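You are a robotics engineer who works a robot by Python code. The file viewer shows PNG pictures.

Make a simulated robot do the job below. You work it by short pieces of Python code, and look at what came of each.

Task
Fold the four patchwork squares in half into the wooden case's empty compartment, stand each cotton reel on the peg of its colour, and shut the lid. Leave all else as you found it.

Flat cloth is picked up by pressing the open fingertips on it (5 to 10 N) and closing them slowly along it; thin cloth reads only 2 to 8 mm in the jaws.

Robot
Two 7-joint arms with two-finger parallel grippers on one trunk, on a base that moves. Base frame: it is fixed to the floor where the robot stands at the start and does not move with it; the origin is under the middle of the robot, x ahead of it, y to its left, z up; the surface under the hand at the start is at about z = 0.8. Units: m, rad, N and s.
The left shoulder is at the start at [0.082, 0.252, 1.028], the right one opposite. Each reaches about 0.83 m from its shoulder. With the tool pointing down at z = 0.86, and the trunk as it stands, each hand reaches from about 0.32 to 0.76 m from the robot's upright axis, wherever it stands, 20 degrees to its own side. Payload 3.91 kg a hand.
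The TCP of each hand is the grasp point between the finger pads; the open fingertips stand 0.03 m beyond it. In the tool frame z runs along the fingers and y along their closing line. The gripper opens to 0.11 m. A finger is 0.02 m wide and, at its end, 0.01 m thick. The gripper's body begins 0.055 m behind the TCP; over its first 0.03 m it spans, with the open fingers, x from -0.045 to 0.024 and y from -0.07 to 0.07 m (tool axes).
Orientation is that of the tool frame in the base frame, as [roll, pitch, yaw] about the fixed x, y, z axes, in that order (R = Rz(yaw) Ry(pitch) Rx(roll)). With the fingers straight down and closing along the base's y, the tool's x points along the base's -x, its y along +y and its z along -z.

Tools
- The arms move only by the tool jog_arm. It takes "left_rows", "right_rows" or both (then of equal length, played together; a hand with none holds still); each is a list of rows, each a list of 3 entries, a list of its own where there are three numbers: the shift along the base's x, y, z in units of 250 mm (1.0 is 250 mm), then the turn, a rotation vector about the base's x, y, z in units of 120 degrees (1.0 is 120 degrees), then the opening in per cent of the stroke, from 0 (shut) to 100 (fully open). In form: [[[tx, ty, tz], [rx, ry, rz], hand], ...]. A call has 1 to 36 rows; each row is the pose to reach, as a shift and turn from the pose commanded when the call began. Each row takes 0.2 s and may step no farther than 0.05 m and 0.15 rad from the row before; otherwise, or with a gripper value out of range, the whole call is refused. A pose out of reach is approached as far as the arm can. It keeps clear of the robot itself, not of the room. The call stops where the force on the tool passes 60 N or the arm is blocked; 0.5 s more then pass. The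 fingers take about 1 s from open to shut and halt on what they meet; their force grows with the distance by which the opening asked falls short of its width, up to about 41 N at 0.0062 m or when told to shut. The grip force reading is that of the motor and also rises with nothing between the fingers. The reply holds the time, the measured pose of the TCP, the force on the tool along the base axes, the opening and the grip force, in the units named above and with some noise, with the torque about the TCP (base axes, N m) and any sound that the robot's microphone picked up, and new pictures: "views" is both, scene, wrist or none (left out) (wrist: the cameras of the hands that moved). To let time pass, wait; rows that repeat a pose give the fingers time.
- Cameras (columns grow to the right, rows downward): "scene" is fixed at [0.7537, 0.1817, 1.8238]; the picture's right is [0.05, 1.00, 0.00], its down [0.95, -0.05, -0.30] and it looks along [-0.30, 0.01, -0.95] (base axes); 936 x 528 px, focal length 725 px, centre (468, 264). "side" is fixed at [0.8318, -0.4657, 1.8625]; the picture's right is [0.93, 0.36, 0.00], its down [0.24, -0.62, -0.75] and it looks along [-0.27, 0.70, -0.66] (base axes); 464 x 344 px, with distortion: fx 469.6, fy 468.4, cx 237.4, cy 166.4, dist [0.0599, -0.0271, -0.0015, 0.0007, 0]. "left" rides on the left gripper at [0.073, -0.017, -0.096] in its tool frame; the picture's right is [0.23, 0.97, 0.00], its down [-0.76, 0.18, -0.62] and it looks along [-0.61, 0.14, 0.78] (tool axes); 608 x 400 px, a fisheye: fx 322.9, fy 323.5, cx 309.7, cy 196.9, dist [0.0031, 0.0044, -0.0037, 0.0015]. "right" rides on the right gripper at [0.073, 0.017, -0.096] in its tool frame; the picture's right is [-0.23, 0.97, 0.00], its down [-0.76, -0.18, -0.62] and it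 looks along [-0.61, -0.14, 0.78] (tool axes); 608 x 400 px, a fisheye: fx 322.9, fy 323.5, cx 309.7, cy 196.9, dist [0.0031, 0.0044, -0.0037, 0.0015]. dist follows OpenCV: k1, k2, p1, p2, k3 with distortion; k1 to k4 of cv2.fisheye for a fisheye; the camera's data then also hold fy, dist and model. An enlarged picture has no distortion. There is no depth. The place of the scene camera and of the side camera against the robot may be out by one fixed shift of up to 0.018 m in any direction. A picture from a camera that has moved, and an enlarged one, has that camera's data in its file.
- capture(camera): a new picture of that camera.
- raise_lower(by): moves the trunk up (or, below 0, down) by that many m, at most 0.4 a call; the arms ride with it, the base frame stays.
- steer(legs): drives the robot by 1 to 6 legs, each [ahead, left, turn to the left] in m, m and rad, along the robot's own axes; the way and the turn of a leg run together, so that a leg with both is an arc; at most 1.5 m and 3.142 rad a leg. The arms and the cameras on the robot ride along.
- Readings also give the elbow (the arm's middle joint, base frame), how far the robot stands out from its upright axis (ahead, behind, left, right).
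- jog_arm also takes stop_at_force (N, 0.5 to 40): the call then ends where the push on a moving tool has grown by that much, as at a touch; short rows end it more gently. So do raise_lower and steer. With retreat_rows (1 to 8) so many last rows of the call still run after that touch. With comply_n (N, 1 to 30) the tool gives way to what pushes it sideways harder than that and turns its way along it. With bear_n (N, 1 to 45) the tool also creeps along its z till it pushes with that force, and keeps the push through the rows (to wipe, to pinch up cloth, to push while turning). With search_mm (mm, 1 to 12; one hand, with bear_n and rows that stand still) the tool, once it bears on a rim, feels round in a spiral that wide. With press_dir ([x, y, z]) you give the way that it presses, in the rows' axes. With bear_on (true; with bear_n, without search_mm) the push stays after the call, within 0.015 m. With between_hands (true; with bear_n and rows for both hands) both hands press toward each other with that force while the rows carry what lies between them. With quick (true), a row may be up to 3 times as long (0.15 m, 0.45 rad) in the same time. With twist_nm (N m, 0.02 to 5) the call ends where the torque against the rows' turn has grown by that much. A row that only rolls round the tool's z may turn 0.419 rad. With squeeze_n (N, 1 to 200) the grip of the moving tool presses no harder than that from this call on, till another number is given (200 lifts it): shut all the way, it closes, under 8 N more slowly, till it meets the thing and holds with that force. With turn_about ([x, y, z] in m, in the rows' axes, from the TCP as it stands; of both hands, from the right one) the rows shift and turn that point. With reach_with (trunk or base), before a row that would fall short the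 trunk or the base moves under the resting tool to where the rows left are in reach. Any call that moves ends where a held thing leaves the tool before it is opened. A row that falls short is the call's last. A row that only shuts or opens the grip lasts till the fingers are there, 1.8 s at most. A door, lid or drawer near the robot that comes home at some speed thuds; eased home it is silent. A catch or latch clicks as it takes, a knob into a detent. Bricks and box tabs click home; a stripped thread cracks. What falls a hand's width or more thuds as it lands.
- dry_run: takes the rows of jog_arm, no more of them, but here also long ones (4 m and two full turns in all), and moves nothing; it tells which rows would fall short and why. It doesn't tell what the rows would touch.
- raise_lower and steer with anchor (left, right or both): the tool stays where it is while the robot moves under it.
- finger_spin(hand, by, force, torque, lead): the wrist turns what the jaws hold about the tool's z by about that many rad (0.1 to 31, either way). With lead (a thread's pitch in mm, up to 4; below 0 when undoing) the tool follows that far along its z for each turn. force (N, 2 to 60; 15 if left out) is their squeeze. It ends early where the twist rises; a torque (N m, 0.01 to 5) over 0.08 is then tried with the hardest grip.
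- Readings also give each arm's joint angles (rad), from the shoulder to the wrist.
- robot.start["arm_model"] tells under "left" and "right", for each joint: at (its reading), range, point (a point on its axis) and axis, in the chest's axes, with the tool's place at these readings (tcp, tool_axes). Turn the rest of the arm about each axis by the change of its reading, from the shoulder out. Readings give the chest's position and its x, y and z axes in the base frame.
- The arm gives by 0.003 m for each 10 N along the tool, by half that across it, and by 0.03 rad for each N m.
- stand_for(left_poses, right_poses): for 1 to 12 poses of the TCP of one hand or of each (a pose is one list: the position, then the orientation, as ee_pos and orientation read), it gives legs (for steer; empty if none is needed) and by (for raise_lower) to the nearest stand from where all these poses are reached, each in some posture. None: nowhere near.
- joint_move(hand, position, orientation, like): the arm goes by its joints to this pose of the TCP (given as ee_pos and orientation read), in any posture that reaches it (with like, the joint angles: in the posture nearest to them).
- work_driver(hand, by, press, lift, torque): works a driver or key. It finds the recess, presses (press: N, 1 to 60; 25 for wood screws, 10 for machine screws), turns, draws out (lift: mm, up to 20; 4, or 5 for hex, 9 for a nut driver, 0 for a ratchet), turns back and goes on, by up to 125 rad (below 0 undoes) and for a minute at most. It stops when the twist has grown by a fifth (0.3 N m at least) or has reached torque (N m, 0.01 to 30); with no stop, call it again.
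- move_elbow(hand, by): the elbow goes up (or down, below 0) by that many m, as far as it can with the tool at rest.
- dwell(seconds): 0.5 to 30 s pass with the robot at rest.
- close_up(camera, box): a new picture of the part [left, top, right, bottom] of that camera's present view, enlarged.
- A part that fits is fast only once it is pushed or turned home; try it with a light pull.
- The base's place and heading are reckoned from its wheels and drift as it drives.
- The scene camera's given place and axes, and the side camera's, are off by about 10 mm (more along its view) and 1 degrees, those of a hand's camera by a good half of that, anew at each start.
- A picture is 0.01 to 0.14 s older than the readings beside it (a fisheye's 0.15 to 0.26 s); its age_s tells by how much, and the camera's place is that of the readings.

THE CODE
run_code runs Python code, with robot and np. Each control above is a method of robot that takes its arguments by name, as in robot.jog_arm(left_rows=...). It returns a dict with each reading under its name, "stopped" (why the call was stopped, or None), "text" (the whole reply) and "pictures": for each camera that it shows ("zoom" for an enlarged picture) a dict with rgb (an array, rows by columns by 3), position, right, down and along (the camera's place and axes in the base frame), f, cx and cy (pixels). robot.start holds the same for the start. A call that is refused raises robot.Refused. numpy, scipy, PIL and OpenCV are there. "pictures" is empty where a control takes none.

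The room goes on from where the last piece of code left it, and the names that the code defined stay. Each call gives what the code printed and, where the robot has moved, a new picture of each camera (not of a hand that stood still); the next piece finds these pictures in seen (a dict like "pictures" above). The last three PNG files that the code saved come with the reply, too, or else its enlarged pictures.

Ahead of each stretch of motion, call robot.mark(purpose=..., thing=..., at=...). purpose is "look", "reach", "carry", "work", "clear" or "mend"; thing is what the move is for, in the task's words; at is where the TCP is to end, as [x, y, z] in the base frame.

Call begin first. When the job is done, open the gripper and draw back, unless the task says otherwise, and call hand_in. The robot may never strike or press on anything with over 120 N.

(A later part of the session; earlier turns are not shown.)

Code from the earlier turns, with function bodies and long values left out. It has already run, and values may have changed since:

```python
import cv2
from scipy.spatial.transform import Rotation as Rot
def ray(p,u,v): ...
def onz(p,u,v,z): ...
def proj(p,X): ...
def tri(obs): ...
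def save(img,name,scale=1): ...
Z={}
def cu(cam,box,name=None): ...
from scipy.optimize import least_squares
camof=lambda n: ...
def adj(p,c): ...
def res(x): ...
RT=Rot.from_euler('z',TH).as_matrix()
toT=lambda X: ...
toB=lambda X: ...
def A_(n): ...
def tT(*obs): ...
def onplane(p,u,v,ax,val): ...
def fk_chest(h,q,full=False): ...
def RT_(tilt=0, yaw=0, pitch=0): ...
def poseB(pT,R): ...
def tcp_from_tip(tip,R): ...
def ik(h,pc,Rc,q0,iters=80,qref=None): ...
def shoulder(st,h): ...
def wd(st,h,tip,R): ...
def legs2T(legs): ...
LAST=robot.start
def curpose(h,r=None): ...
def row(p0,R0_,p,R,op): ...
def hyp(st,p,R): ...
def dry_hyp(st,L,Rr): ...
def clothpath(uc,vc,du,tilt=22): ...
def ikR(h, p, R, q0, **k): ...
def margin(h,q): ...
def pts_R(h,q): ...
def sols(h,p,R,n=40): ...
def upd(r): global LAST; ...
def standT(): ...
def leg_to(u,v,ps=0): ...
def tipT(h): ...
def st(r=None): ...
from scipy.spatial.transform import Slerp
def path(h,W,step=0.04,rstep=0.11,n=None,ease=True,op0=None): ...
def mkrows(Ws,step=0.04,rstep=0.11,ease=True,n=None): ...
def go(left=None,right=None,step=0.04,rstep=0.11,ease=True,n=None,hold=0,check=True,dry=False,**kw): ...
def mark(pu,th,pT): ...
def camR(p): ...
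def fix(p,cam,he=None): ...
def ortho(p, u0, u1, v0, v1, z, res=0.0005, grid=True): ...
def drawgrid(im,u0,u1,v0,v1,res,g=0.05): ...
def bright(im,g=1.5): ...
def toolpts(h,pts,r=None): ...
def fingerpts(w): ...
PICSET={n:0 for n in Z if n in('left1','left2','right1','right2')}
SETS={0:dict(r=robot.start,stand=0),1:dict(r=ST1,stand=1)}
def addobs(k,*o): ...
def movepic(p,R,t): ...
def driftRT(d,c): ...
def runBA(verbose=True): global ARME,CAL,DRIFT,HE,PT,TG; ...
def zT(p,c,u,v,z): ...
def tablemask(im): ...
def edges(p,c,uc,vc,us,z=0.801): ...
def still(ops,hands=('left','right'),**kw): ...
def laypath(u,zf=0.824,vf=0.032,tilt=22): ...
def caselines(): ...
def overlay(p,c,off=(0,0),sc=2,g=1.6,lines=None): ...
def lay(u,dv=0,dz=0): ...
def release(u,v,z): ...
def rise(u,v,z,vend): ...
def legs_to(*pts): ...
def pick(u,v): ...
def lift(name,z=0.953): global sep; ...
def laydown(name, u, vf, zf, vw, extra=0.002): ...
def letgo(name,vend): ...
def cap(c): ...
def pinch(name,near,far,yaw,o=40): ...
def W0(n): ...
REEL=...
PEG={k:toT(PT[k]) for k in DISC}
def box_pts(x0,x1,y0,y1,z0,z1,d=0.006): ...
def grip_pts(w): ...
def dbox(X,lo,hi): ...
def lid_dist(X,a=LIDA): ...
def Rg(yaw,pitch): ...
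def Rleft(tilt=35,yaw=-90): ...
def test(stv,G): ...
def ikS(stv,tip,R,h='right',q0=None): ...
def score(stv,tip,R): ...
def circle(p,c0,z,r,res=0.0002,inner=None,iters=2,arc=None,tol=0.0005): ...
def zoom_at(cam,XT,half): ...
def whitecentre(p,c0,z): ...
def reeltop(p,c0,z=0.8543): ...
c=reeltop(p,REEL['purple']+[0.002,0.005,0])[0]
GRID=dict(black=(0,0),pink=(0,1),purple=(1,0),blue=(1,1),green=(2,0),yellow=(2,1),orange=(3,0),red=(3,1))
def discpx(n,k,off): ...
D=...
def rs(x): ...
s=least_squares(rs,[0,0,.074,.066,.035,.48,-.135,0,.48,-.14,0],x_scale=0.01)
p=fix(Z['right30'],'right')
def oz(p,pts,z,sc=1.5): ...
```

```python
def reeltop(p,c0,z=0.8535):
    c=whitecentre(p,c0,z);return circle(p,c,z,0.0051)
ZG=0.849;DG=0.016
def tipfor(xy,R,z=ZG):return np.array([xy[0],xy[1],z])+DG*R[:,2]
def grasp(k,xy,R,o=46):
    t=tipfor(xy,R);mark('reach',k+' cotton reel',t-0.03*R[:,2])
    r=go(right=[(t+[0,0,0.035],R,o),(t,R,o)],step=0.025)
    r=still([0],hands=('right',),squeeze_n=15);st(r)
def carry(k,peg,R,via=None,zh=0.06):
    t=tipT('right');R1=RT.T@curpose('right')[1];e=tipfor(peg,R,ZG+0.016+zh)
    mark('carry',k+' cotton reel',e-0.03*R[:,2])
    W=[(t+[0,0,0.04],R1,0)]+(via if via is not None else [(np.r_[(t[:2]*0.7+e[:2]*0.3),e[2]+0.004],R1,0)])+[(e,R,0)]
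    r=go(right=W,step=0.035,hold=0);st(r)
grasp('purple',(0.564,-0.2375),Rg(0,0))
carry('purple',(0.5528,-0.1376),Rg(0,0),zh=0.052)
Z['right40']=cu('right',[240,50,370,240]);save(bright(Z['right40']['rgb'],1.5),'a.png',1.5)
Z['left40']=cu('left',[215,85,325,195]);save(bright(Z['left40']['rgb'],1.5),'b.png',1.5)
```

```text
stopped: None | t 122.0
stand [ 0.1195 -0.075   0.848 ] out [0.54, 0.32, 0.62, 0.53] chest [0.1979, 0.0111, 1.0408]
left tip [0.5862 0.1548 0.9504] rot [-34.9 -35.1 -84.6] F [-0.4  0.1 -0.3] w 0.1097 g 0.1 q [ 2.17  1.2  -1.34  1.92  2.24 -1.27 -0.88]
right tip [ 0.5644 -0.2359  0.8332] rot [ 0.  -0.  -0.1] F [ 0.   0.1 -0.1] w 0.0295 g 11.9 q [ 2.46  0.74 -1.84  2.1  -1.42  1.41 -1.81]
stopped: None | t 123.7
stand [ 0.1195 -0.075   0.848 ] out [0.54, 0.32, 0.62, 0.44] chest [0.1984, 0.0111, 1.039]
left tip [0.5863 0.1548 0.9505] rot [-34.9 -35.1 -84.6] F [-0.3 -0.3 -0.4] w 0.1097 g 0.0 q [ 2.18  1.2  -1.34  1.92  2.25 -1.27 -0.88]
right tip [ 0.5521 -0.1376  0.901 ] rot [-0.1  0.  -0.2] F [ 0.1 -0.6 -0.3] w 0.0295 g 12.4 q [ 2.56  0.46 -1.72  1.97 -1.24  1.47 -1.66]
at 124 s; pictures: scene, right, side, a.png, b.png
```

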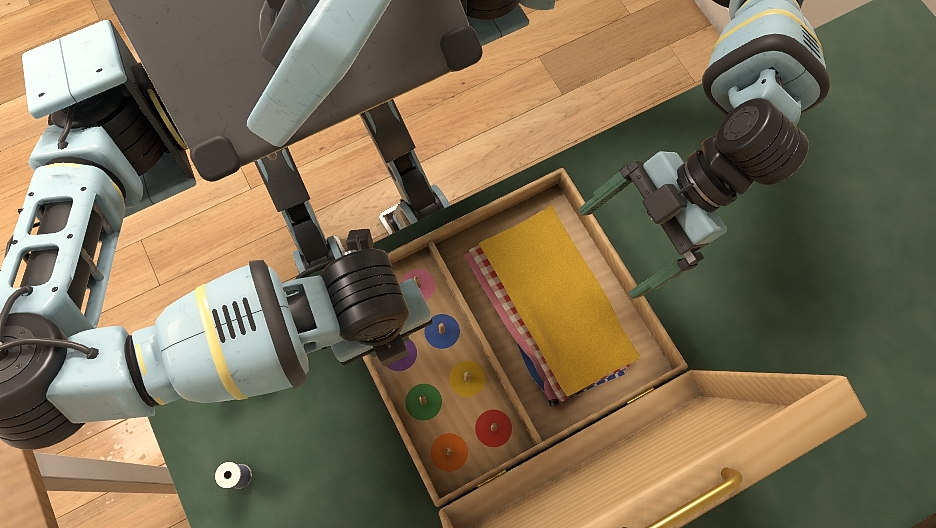

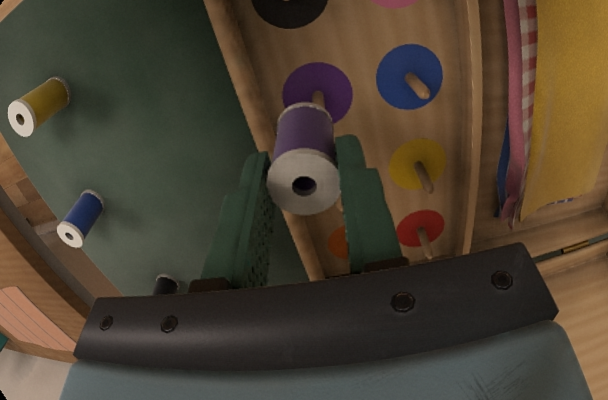

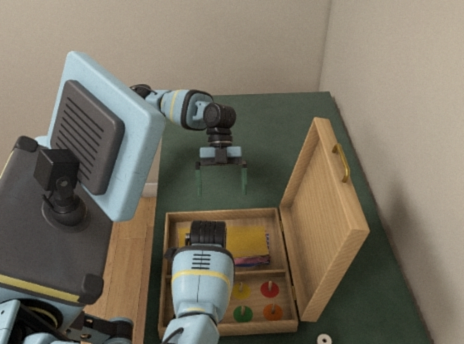

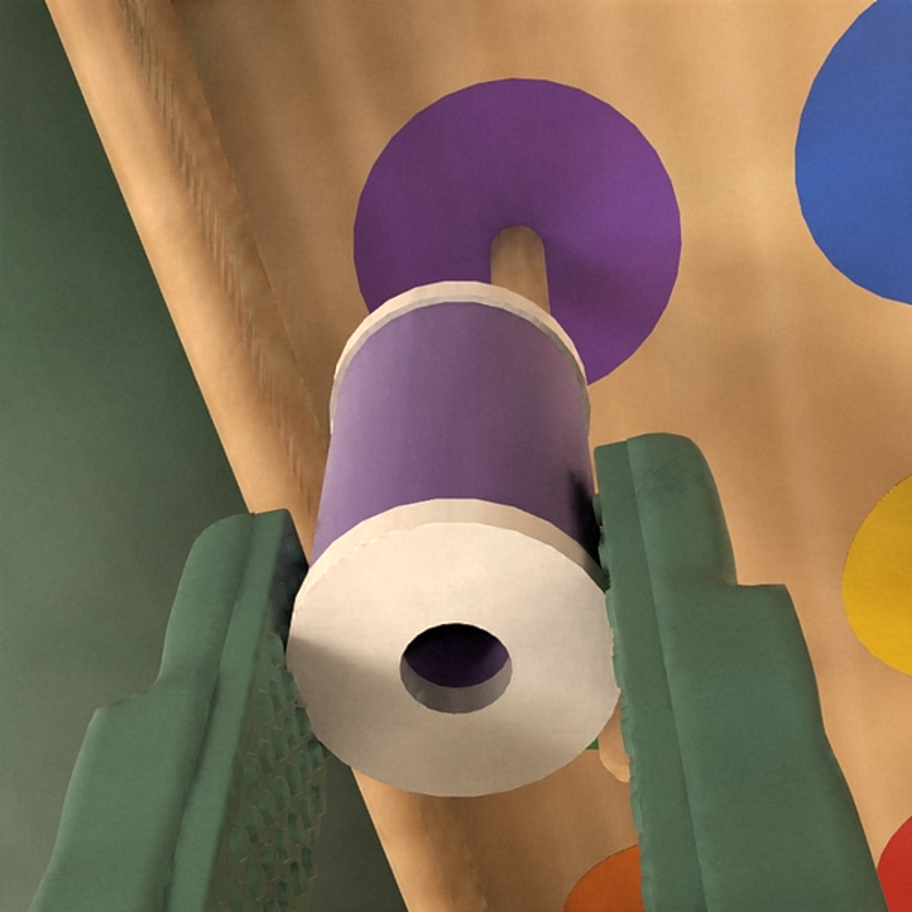

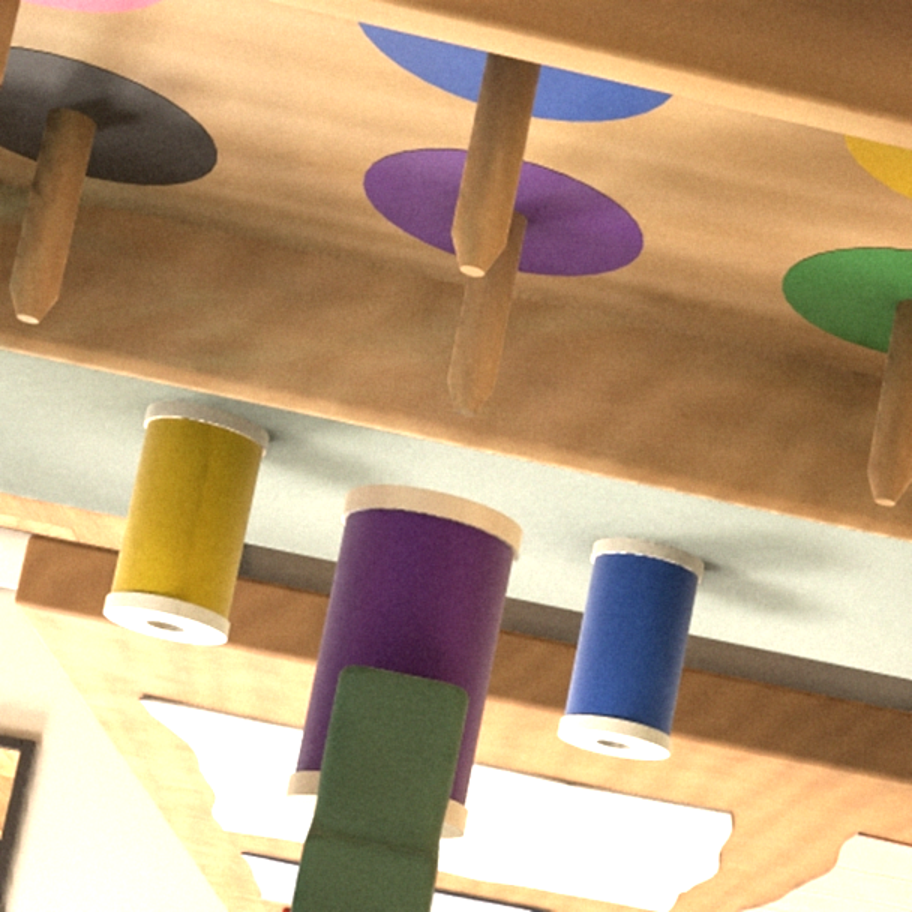

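```python
def vplane(p,v,u0,u1,z0,z1,res=0.0001):
    us=np.arange(u0,u1,res);zs=np.arange(z1,z0,-res);Zz,U=np.meshgrid(zs,us,indexing='ij')
    X=np.stack([U.ravel(),np.full(U.size,v),Zz.ravel()],1)@RT.T
    px=proj(p,X).astype(np.float32).reshape(len(zs),len(us),2)
    return cv2.remap(np.ascontiguousarray(p['rgb']),px[...,0],px[...,1],cv2.INTER_CUBIC)
def align(k,guess):
    p0,R=curpose('right');R=RT.T@R;t=tipT('right');g=t-DG*R[:,2];zt=g[2]+0.0045;zb=zt-0.0535
    pr=fix(zoom_at('right',[g[0],g[1],g[2]-0.035],85),'right')
    top=reeltop(pr,g,zt);cam=toT(pr['position']);az=np.degrees(np.arctan2(cam[1]-g[1],cam[0]-g[0]))
    disc=circle(pr,guess,0.8155,0.0242,arc=(az-100,az+100))
    print('grip pt',g,'top',top[0],round(top[2],2),'disc',disc[0],round(disc[1],4),round(disc[2],2))
    im=bright(pr['rgb'],1.5).copy();im=cv2.resize(im,None,fx=1.5,fy=1.5,interpolation=cv2.INTER_CUBIC)
    a=np.linspace(0,2*np.pi,60)
    for c,z,r_,col in((top[0],zt,0.0153,(0,255,0)),(top[0],zb,0.0153,(0,255,255)),(disc[0],0.8155,0.0242,(255,255,0)),(disc[0],0.8515,0.002,(255,0,0))):
        for x in proj(pr,np.stack([c[0]+r_*np.cos(a),c[1]+r_*np.sin(a),np.full(60,z)],1)@RT.T):cv2.circle(im,(int(x[0]*1.5+.75),int(x[1]*1.5+.75)),1,col,-1)
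    pl=fix(zoom_at('left',[g[0],g[1],0.868],55),'left')
    sv=bright(vplane(pl,disc[0][1],disc[0][0]-0.03,disc[0][0]+0.03,0.83,0.9212),1.5)[:912].copy()
    for d in range(-25,26,5):cv2.line(sv,(300+10*d,0),(300+10*d,912 if d==0 else 12),(255,255,0),1)
    save(np.hstack([im[:912],sv]),'al.png')
    return top[0],disc[0],pr,pl
top,disc,pr,pl=align('purple',(0.5528,-0.1376))
```

```text
grip pt [ 0.5521 -0.1375  0.917 ] top [ 0.5508 -0.1374  0.9215] 0.98 disc [ 0.5534 -0.1301  0.8155] 0.0243 1.0
at 124 s; pictures: al.png
```

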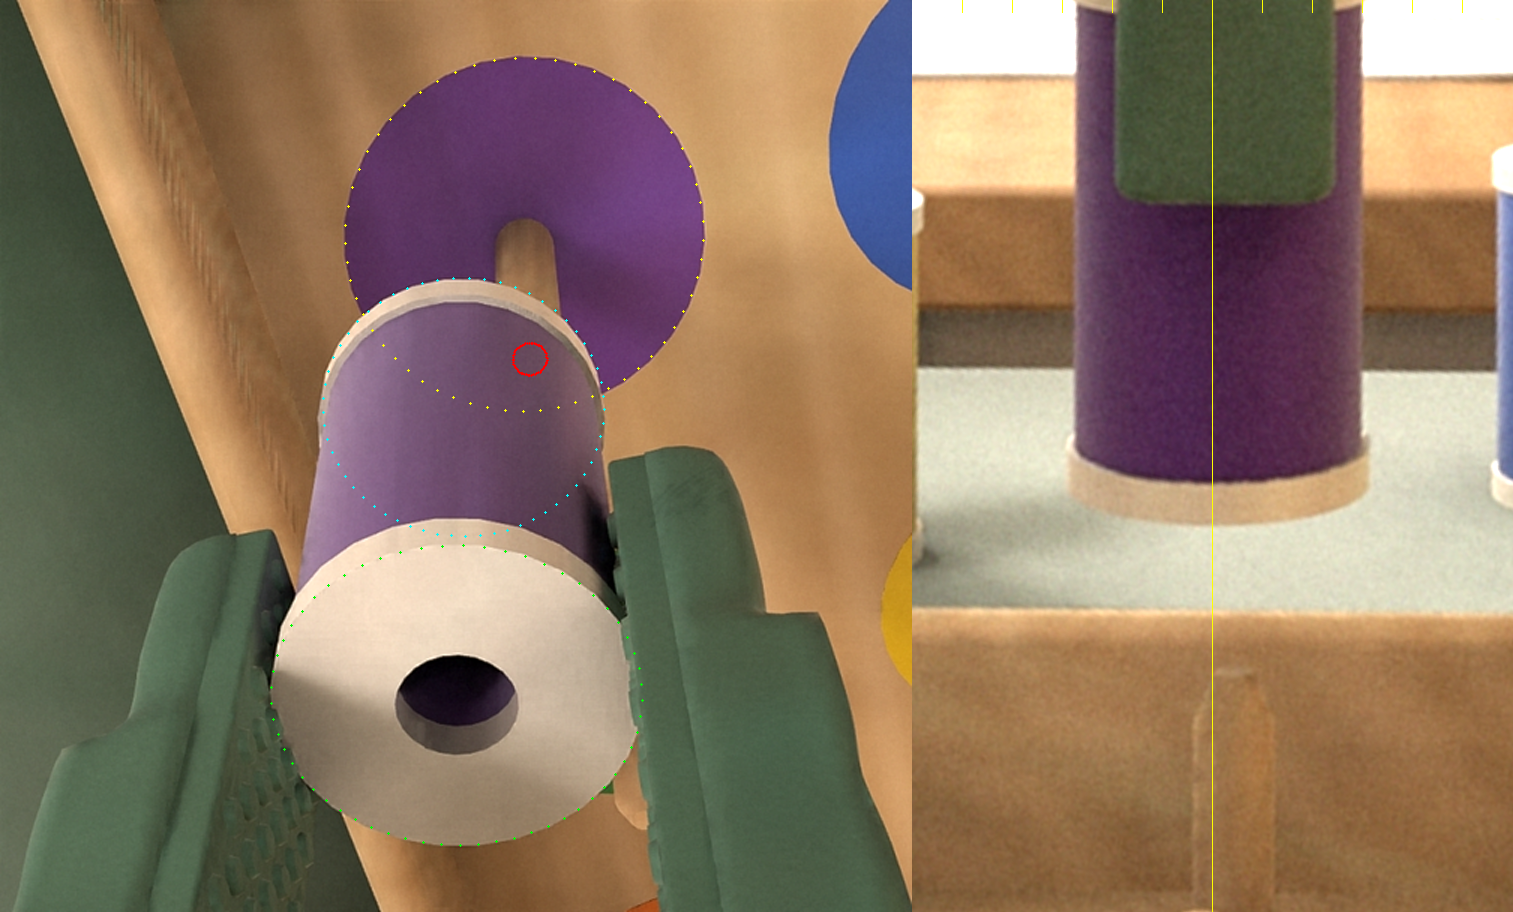

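```python
print(pr['age_s'])
r=upd(robot.dwell(seconds=0.5));st(r)
top,disc,pr,pl=align('purple',(0.5528,-0.134))
for k in('blue','yellow','red'):print(k,circle(fix(cap('right'),'right'),PEG[k]+[0.002,0.007,0],0.8155,0.0242))
```

```text
0.194
stopped: None | t 124.2
stand [ 0.1195 -0.075   0.848 ] out [0.54, 0.32, 0.62, 0.44] chest [0.1983, 0.0111, 1.039]
left tip [0.5862 0.1548 0.9505] rot [-34.9 -35.1 -84.6] F [-0.5  0.  -0.2] w 0.1097 g 0.0 q [ 2.18  1.2  -1.34  1.92  2.25 -1.27 -0.88]
right tip [ 0.5521 -0.1377  0.9011] rot [-0.   0.  -0.2] F [-0.1 -0.4  0.1] w 0.0295 g 12.4 q [ 2.56  0.46 -1.72  1.97 -1.24  1.47 -1.66]
grip pt [ 0.5521 -0.1377  0.9171] top [ 0.5507 -0.1376  0.9216] 0.99 disc [ 0.5532 -0.1305  0.8155] 0.0243 1.0
blue (array([ 0.551 , -0.0653,  0.8155]), np.float64(0.024171057665514924), 0.9888888888888889)
yellow (array([ 0.6244, -0.0636,  0.8155]), np.float64(0.024201558095439838), 0.9)
red (array([ 0.698 , -0.062 ,  0.8155]), np.float64(0.02424174664333504), 0.7444444444444445)
at 124 s; pictures: scene, side, al.png
```

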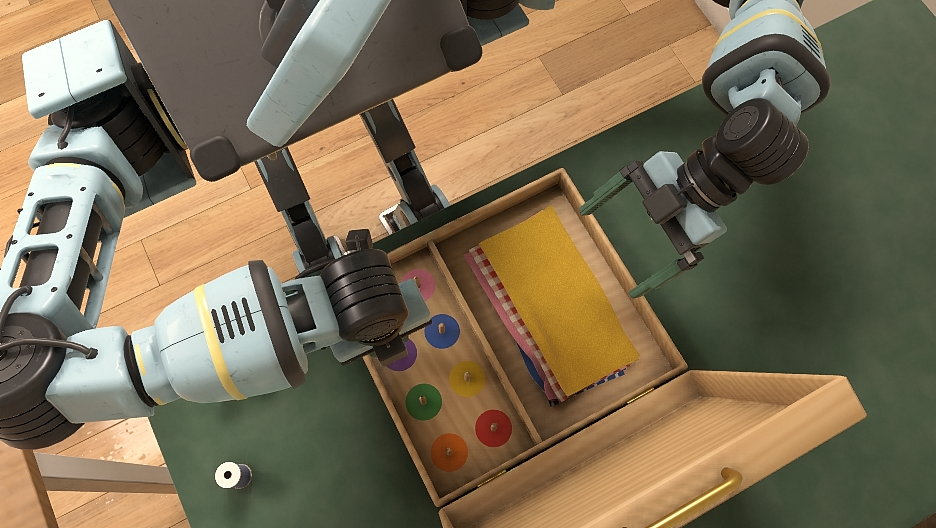

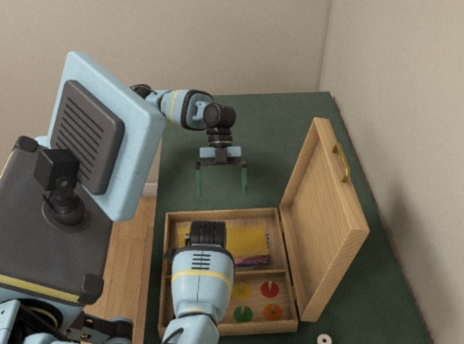

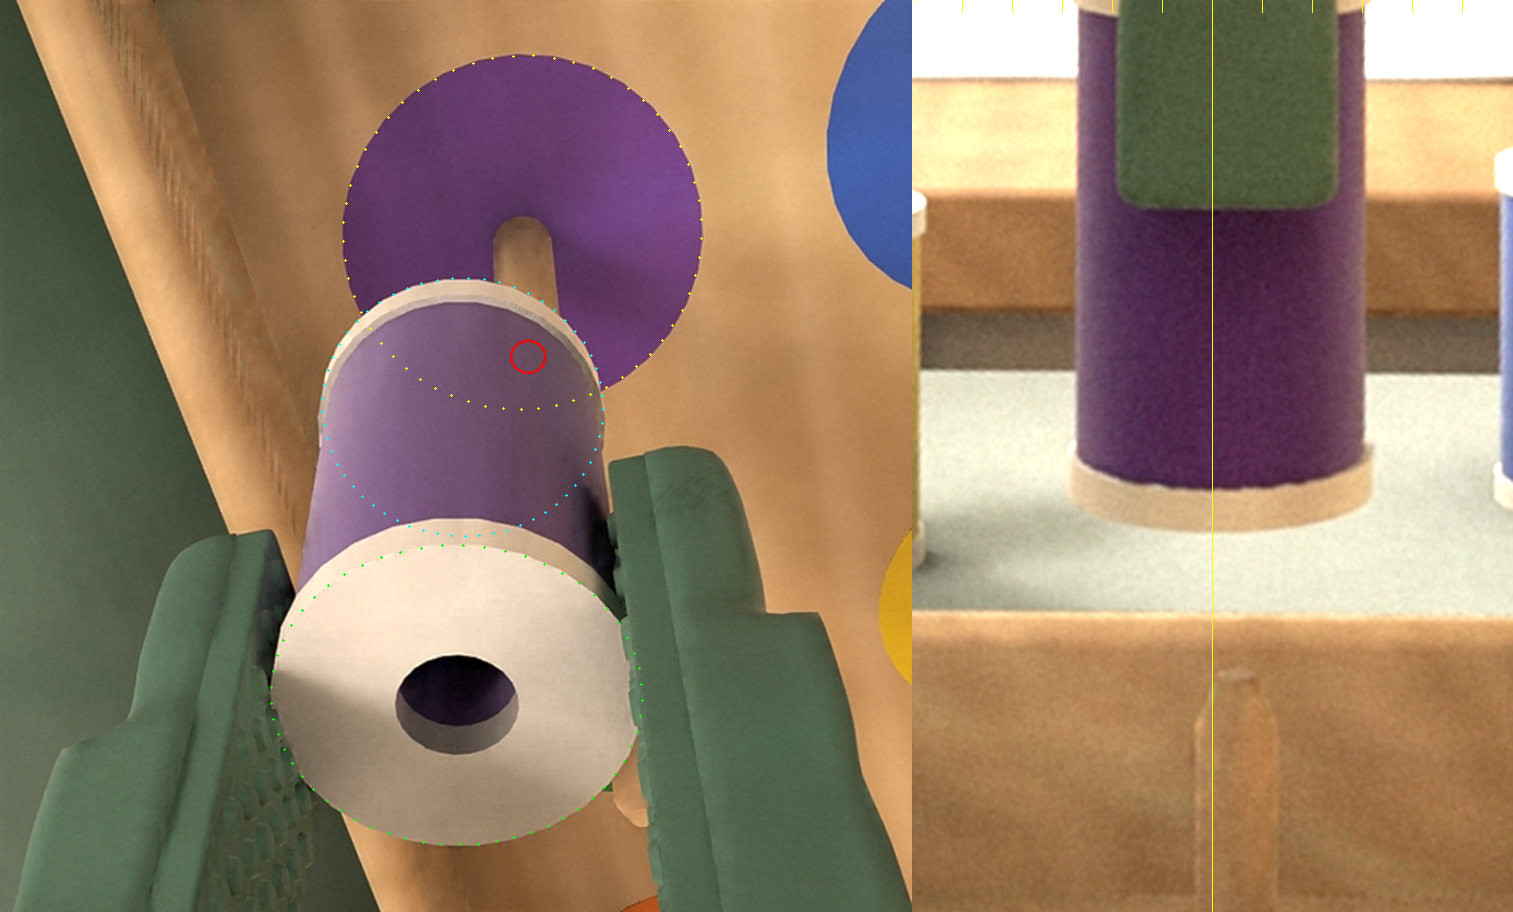

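```python
def seat(k,du,dv,zseat=0.8645):
    t=tipT('right');R=RT.T@curpose('right')[1];g=t-DG*R[:,2];e=t+[du,dv,zseat-g[2]]
    mark('carry',k+' cotton reel',e-0.03*R[:,2])
    h=g[2]-zseat
    r=go(right=[(e+[0,0,0.043],R,0),(e+[0,0,0.03],R,0),(e,R,0)],step=0.008,stop_at_force=5);st(r)
    pl=fix(zoom_at('left',[g[0],g[1],0.845],70),'left');save(bright(pl['rgb'],1.5)[::-1,::-1],'b.png')
    return r
r=seat('purple',0.002,0.0076)
```

```text
stopped: None | t 126.9
stand [ 0.1195 -0.075   0.848 ] out [0.54, 0.32, 0.62, 0.43] chest [0.1981, 0.011, 1.0398]
left tip [0.5862 0.1548 0.9505] rot [-34.9 -35.1 -84.6] F [-0.   0.2  0.1] w 0.1097 g 0.1 q [ 2.17  1.2  -1.34  1.92  2.25 -1.27 -0.88]
right tip [ 0.5546 -0.1305  0.8489] rot [-0.   0.  -0.1] F [-0.4 -0.4  0.9] w 0.0295 g 12.6 q [ 2.48  0.43 -1.78  1.98 -1.34  1.39 -1.62]
at 127 s; pictures: scene, right, side, b.png
```

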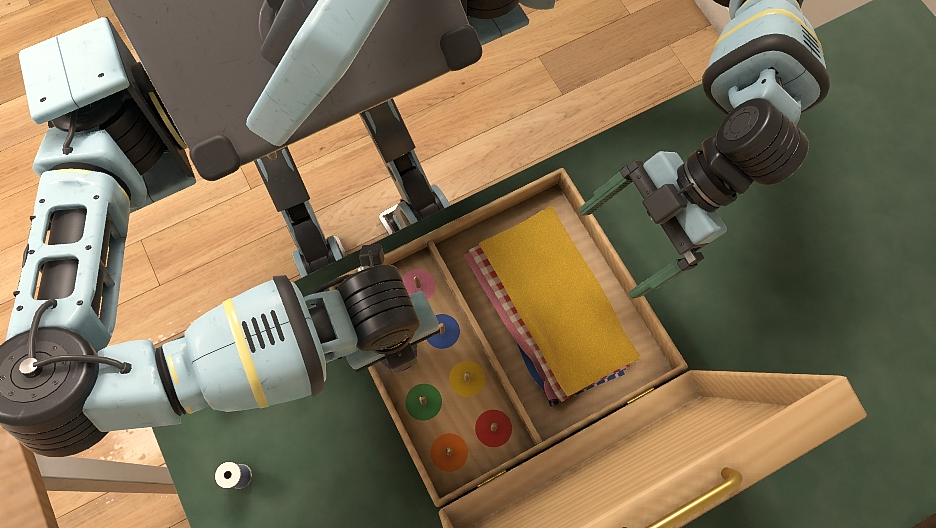

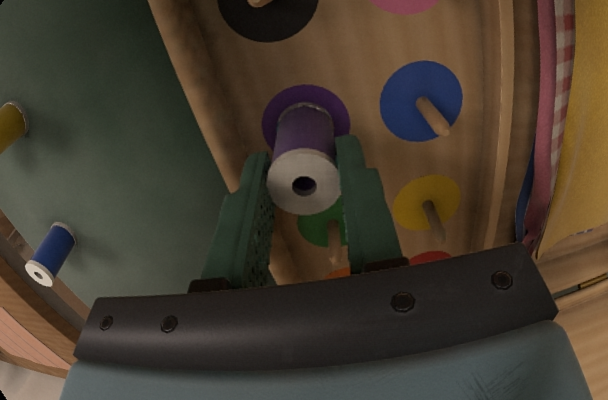

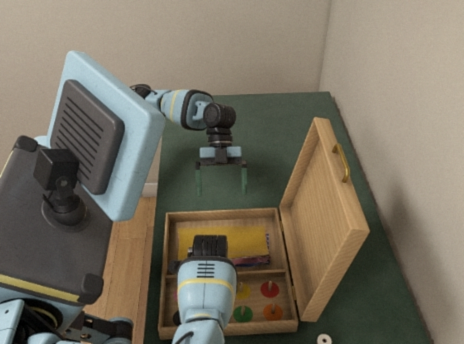

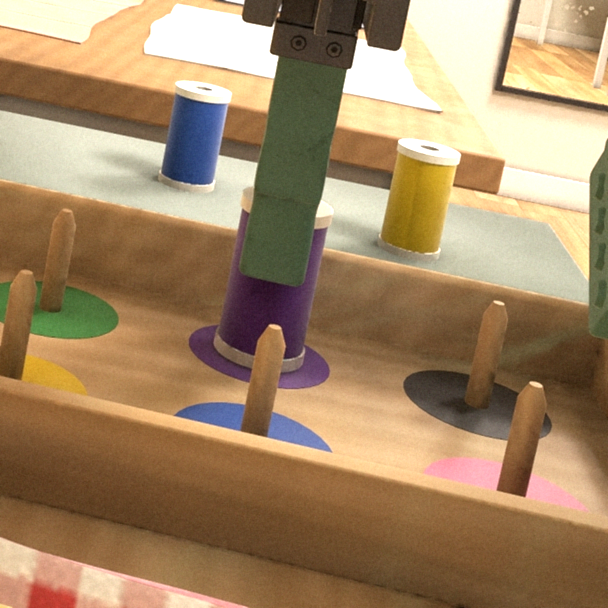

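```python
Rd=Rot.from_euler('z',0.022).as_matrix();cw=np.array([0.5498,-0.1396,0]);ct=np.array([0.5535,-0.1303,0])
w2t=lambda X:(np.array(X)-cw)@Rd.T+ct
t2w=lambda X:(np.array(X)-ct)@Rd+cw
ONPEG={'purple'}
def clear_path(W,h='right',skip=(),w=0.05):
    rows=mkrows({h:W},0.015,0.05)[h+'_rows'];p0,Rc=curpose(h);P=grip_pts(w);m={'lid':9,'case':9}
    for a,b,c in rows:
        R=Rot.from_rotvec(np.array(b)*np.radians(120)).as_matrix()@Rc;X=t2w(toT(P@R.T+p0+np.array(a)*0.25))
        m['lid']=min(m['lid'],lid_dist(X))
        m['case']=min(m['case'],min(dbox(X,lo,hi).min() for lo,hi in(([0.422,-0.183,0.8],[0.751,-0.172,0.8434]),([0.422,-0.183,0.8],[0.433,0.19,0.8434]),([0.74,-0.183,0.8],[0.751,0.19,0.8434]),([0.422,-0.036,0.8],[0.751,-0.026,0.836]))))
        for k in REEL:
            if k in skip:continue
            c_,zt=(PEG[k],0.870) if k in ONPEG else (REEL[k],0.854)
            d=np.hypot(np.maximum(np.hypot(X[:,0]-c_[0],X[:,1]-c_[1])-0.0155,0),np.maximum(X[:,2]-zt,0)).min();m[k]=min(m.get(k,9),d)
    return {k:round(float(v),3) for k,v in m.items() if v<0.03}
def letgo_to(k,nxt,Rn,via=None,back=0.065,dry=False):
    t=tipT('right');R=RT.T@curpose('right')[1]
    hv=tipfor(w2t(REEL[nxt]),Rn)-back*Rn[:,2]
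    up=t+[0,0,0.038]
    W=[(up,R,44)]+(via if via is not None else [(np.r_[up[:2]*0.75+hv[:2]*0.25,0.905],R,46)])+[(hv,Rn,50)]
    print('clear',clear_path(W,skip=(k,)))
    if dry:return go(right=W,dry=True)
    mark('clear',k+' cotton reel',t-0.03*R[:,2]);still([44],hands=('right',))
    mark('reach',nxt+' cotton reel',hv-0.03*Rn[:,2])
    r=go(right=W,step=0.04,rstep=0.12,hold=1);st(r)
    return look_reel(nxt)
def look_reel(k):
    c0=w2t(REEL[k]);p=fix(zoom_at('right',c0-[0,0,0.02],75),'right');c=reeltop(p,c0);print(k,c,'expected',c0)
    im=bright(p['rgb'],1.4).copy();a=np.linspace(0,2*np.pi,60)
    for z,col in((0.8535,(0,255,0)),(0.80,(0,255,255))):
        for x in proj(p,np.stack([c[0][0]+0.0153*np.cos(a),c[0][1]+0.0153*np.sin(a),np.full(60,z)],1)@RT.T):cv2.circle(im,(int(x[0]+.5),int(x[1]+.5)),1,col,-1)
    save(im,'reel.png');return c[0]
Rred=Rg(40,35)
via=[([0.60,-0.19,0.91],Rg(10,10),46),([0.69,-0.255,0.905],Rg(32,28),50)]
letgo_to('purple','red',Rred,via,dry=True)
t=tipfor(w2t(REEL['red']),Rred);print(clear_path([(t-0.3*Rred[:,2],Rred,46),(t-0.065*Rred[:,2],Rred,46),(t,Rred,46),(t+[0,0,0.04],Rred,0)],skip=('purple','red')))
go(right=[([0.56,-0.14,0.9],Rg(0,0),46)]+via+[(t-0.065*Rred[:,2],Rred,46),(t,Rred,46),(t+[0,0,0.04],Rred,0)],dry=True)
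```

```text
clear {'case': 0.015}
DRY 13 every row is in reach
{'lid': 0.015, 'case': 0.017}
DRY 17 every row is in reach
at 127 s; pictures: scene, side
```

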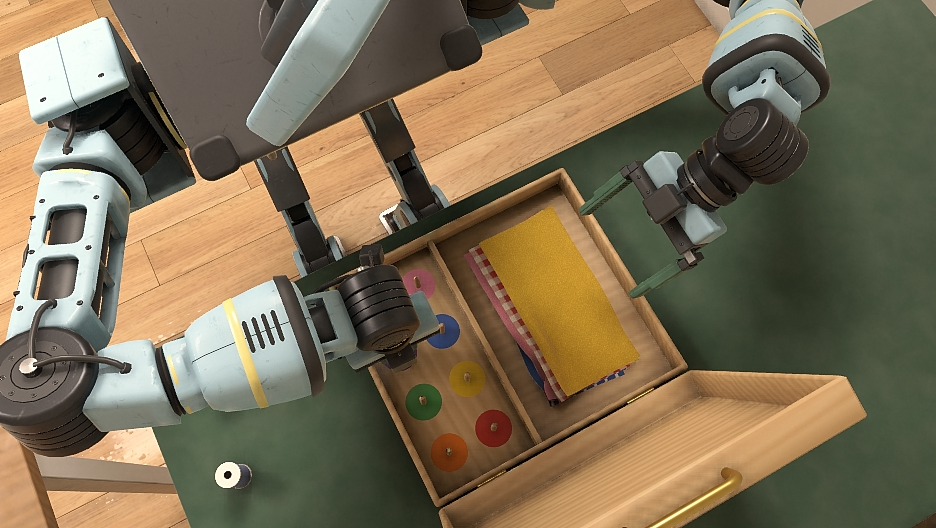

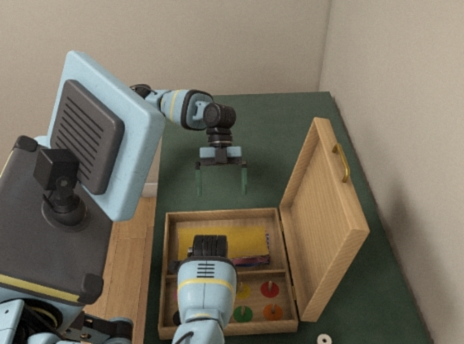

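```python
c=letgo_to('purple','red',Rred,via)
```

```text
clear {'case': 0.015}
stopped: None | t 130.3
stand [ 0.1195 -0.075   0.848 ] out [0.69, 0.32, 0.62, 0.54] chest [0.1979, 0.011, 1.0398]
left tip [0.5861 0.1548 0.9504] rot [-34.9 -35.1 -84.7] F [-0.1  0.  -0.3] w 0.1097 g 0.0 q [ 2.17  1.2  -1.34  1.92  2.24 -1.27 -0.88]
right tip [ 0.7852 -0.2408  0.8885] rot [ 11.9 -33.2  39.1] F [-0.1 -0.4 -0.1] w 0.0545 g 0.1 q [ 2.35  0.78 -1.71  1.62 -1.55  0.96 -2.96]
red (array([ 0.8074, -0.2231,  0.8535]), np.float64(0.005047098712019019), 1.0) expected [ 0.8066 -0.223   0.8543]
at 130 s; pictures: scene, right, side, reel.png
```

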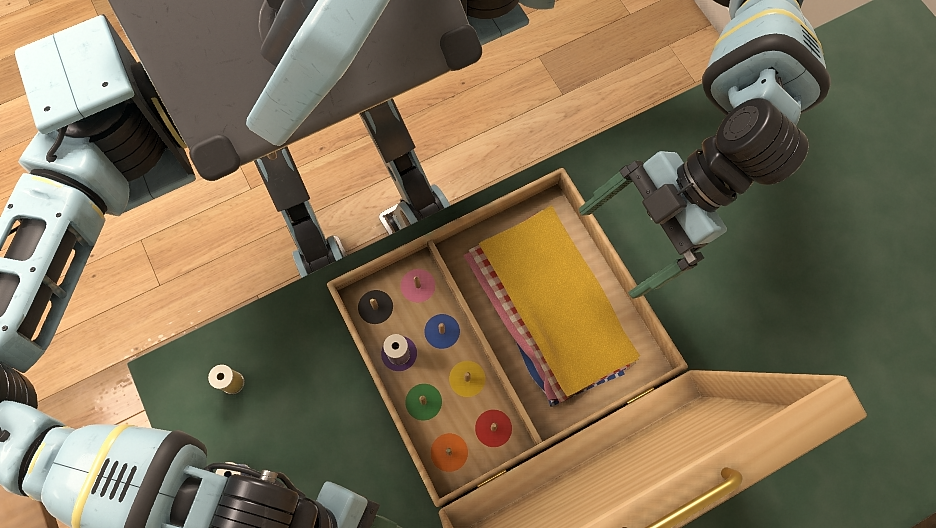

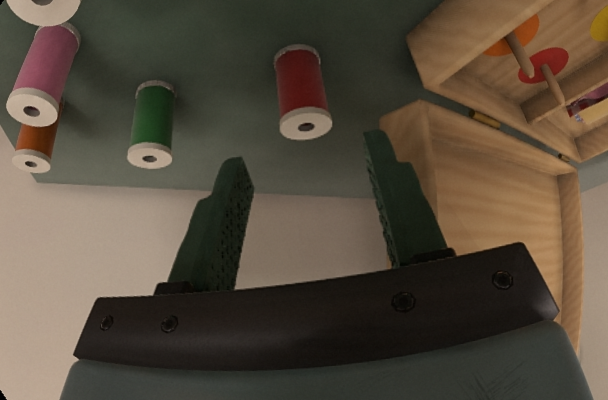

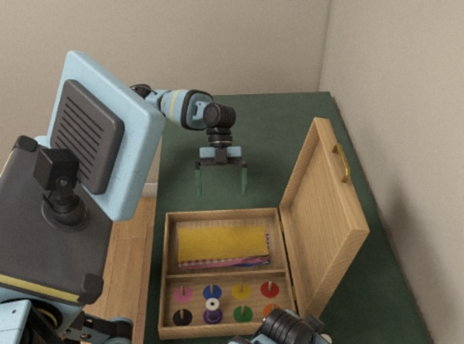

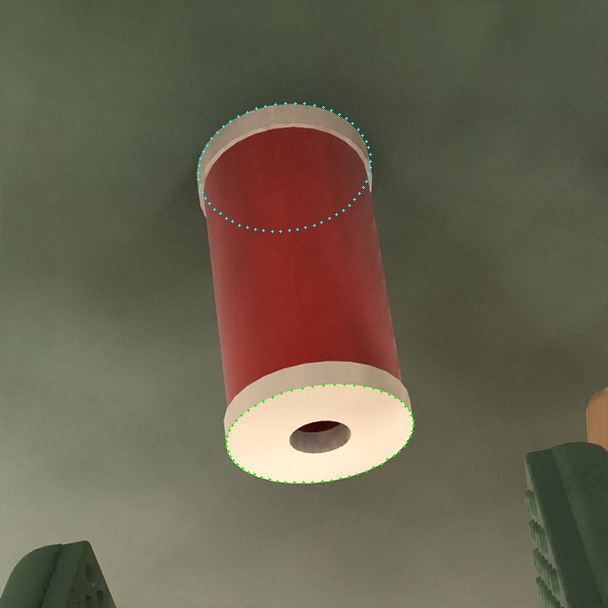

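```python
def grasp(k,xy,R,o=46):
    t=tipfor(xy,R);W=[(t-0.03*R[:,2],R,o),(t,R,o)];print('clear',clear_path(W,skip=(k,)))
    mark('reach',k+' cotton reel',t-0.03*R[:,2])
    r=go(right=W,step=0.025)
    r=still([0],hands=('right',),squeeze_n=15);st(r)
def carry(k,R,via=None,zh=0.052):
    peg=w2t(PEG[k]);t=tipT('right');R1=RT.T@curpose('right')[1];e=tipfor(peg,R,ZG+0.016+zh)
    mark('carry',k+' cotton reel',e-0.03*R[:,2])
    if via is None:
        zz=e[2]+(0.018 if len(ONPEG)>3 else 0.004);Rm=Slerp([0,1],Rot.from_matrix([R1,R]))
        via=[(np.r_[(t[:2]*0.75+e[:2]*0.25),zz],Rm(0.25).as_matrix(),0),(np.r_[(t[:2]*0.15+e[:2]*0.85),zz],Rm(0.85).as_matrix(),0)]
    W=[(t+[0,0,0.04],R1,0)]+via+[(e,R,0)];print('clear',clear_path(W,skip=(k,),w=0.031))
    r=go(right=W,step=0.038,rstep=0.12,hold=1);st(r)
    return align(k,peg)
grasp('red',c,Rred)
top,disc,pr,pl=carry('red',Rg(0,35),via=[([0.76,-0.235,0.908],Rg(30,35),0),([0.705,-0.17,0.91],Rg(10,35),0)])
```

```text
clear {'lid': 0.014}
stopped: None | t 133.9
stand [ 0.1195 -0.075   0.848 ] out [0.72, 0.32, 0.62, 0.51] chest [0.1981, 0.011, 1.0398]
left tip [0.5862 0.1548 0.9505] rot [-34.9 -35.1 -84.6] F [-0.3  0.1 -0.3] w 0.1097 g 0.0 q [ 2.17  1.2  -1.34  1.92  2.25 -1.27 -0.88]
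right tip [ 0.8143 -0.2172  0.8364] rot [ 12.4 -34.   38.5] F [-0.3 -0.3  0.2] w 0.0303 g 12.0 q [ 2.24  0.67 -1.72  1.49 -1.6   0.86 -2.97]
clear {'lid': 0.016}
stopped: None | t 136.8
stand [ 0.1195 -0.075   0.848 ] out [0.6, 0.32, 0.62, 0.35] chest [0.1984, 0.011, 1.0385]
left tip [0.5862 0.1548 0.9505] rot [-34.9 -35.1 -84.6] F [ 0.1 -0.  -0.4] w 0.1097 g 0.0 q [ 2.18  1.2  -1.34  1.92  2.25 -1.27 -0.88]
right tip [ 0.7086 -0.06    0.9041] rot [ -0.1 -34.9   0. ] F [-0.2 -0.5 -0.2] w 0.0302 g 12.2 q [ 2.47  0.22 -1.74  1.72 -1.91  1.4  -1.57]
Traceback (most recent call last):
  File "code63", line 17, in <module>
    top,disc,pr,pl=carry('red',Rg(0,35),via=[([0.76,-0.235,0.908],Rg(30,35),0),([0.705,-0.17,0.91],Rg(10,35),0)])
                   ~~~~~^^^^^^^^^^^^^^^^^^^^^^^^^^^^^^^^^^^^^^^^^^^^^^^^^^^^^^^^^^^^^^^^^^^^^^^^^^^^^^^^^^^^^^^^^
  File "code63", line 15, in carry
    return align(k,peg)
  File "code58", line 12, in align
    print('grip pt',g,'top',top[0],round(top[2],2),'disc',disc[0],round(disc[1],4),round(disc[2],2))
                                                          ~~~~^^^
TypeError: 'NoneType' object is not subscriptable
at 137 s; pictures: scene, right, side, 289_zoom.png
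```

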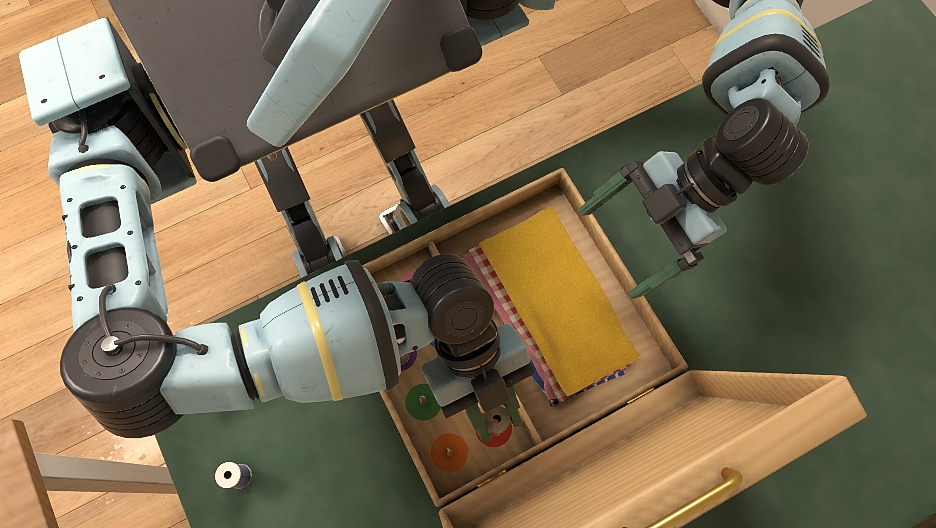

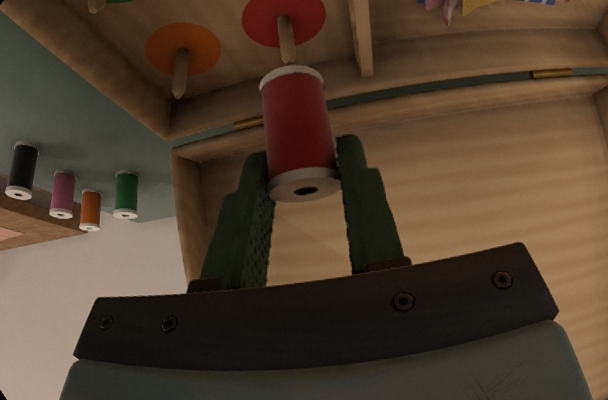

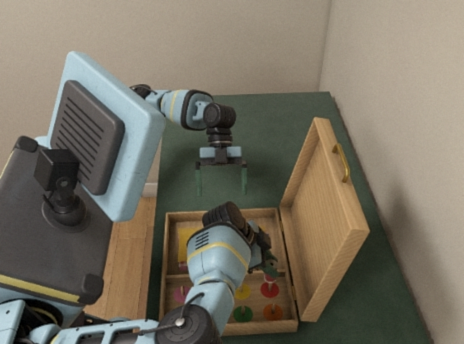

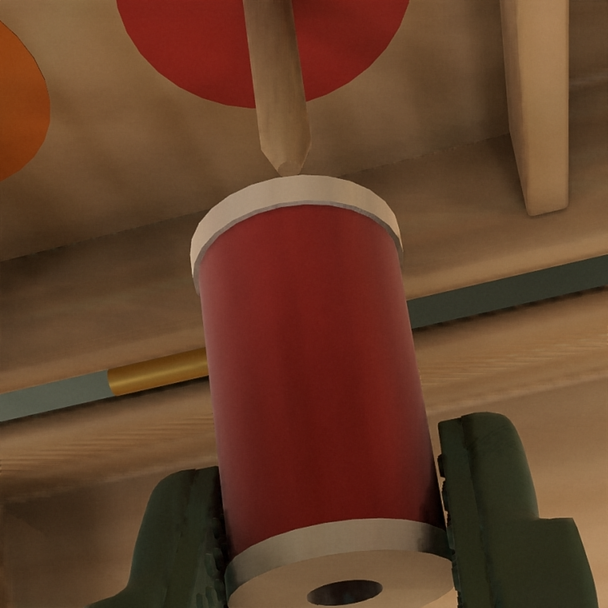

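```python
def align(k,guess):
    p0,R=curpose('right');R=RT.T@R;t=tipT('right');g=t-DG*R[:,2];zt=g[2]+0.0045;zb=zt-0.0535
    pc=fix(cap('right'),'right');a=proj(pc,toB([guess[0],guess[1],0.8155]))[0];b=proj(pc,toB([g[0],g[1],zt]))[0];m=(a+b)/2;hf=np.abs(a-b).max()/2+42
    pr=fix(cu('right',[int(m[0]-hf),int(max(0,m[1]-hf)),int(m[0]+hf),int(m[1]+hf)]),'right')
    top=reeltop(pr,g,zt)
    disc=circle(pr,guess,0.8155,0.0242)
    print('grip pt',g,'top',top[0],round(top[2],2),'disc',disc[0],round(disc[1],4),round(disc[2],2),'diff',(disc[0]-top[0])[:2])
    im=bright(pr['rgb'],1.5).copy();im=cv2.resize(im,None,fx=1.5,fy=1.5,interpolation=cv2.INTER_CUBIC)
    a=np.linspace(0,2*np.pi,60)
    for c,z,r_,col in((top[0],zt,0.0153,(0,255,0)),(top[0],zb,0.0153,(0,255,255)),(disc[0],0.8155,0.0242,(255,255,0)),(disc[0],0.8515,0.002,(255,0,0))):
        for x in proj(pr,np.stack([c[0]+r_*np.cos(a),c[1]+r_*np.sin(a),np.full(60,z)],1)@RT.T):cv2.circle(im,(int(x[0]*1.5+.75),int(x[1]*1.5+.75)),1,col,-1)
    pl=fix(zoom_at('left',[g[0],g[1],0.868],55),'left')
    sv=bright(vplane(pl,disc[0][1],disc[0][0]-0.03,disc[0][0]+0.03,0.83,0.9212),1.5)[:912].copy()
    for d in range(-25,26,5):cv2.line(sv,(300+10*d,0),(300+10*d,912 if d==0 else 12),(255,255,0),1)
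    save(np.hstack([im[:912],sv]),'al.png')
    return top[0],disc[0],pr,pl
top,disc,pr,pl=align('red',w2t(PEG['red']))
```

```text
grip pt [ 0.6995 -0.06    0.9172] top [ 0.6977 -0.0598  0.9217] 1.0 disc [ 0.7005 -0.0606  0.8155] 0.0244 0.94 diff [ 0.0029 -0.0008]
at 137 s; pictures: al.png
```

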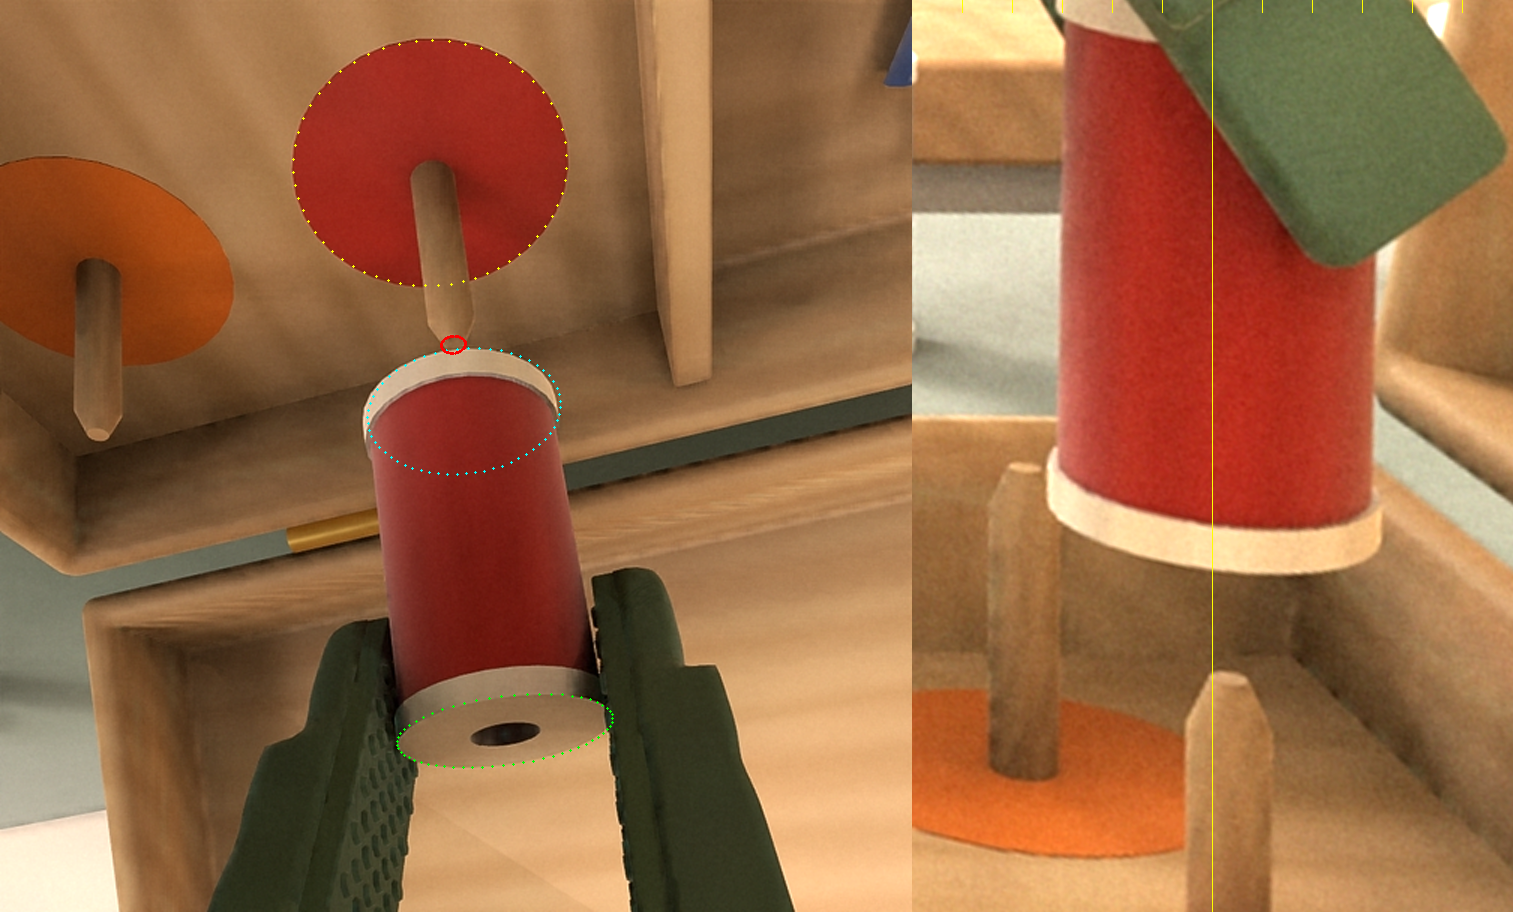

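```python
r=seat('red',0.0017,-0.0004)
```

```text
stopped: None | t 139.3
stand [ 0.1195 -0.075   0.848 ] out [0.6, 0.32, 0.62, 0.35] chest [0.1984, 0.011, 1.0382]
left tip [0.5861 0.1549 0.9506] rot [-34.9 -35.1 -84.6] F [-0.3  0.  -0.1] w 0.1097 g 0.0 q [ 2.18  1.2  -1.34  1.92  2.25 -1.27 -0.87]
right tip [ 0.711  -0.0607  0.8523] rot [  0.1 -34.9   0.1] F [-0.1 -0.4  1.9] w 0.0302 g 11.7 q [ 2.4   0.2  -1.82  1.73 -2.    1.34 -1.51]
at 139 s; pictures: scene, right, side, b.png
```

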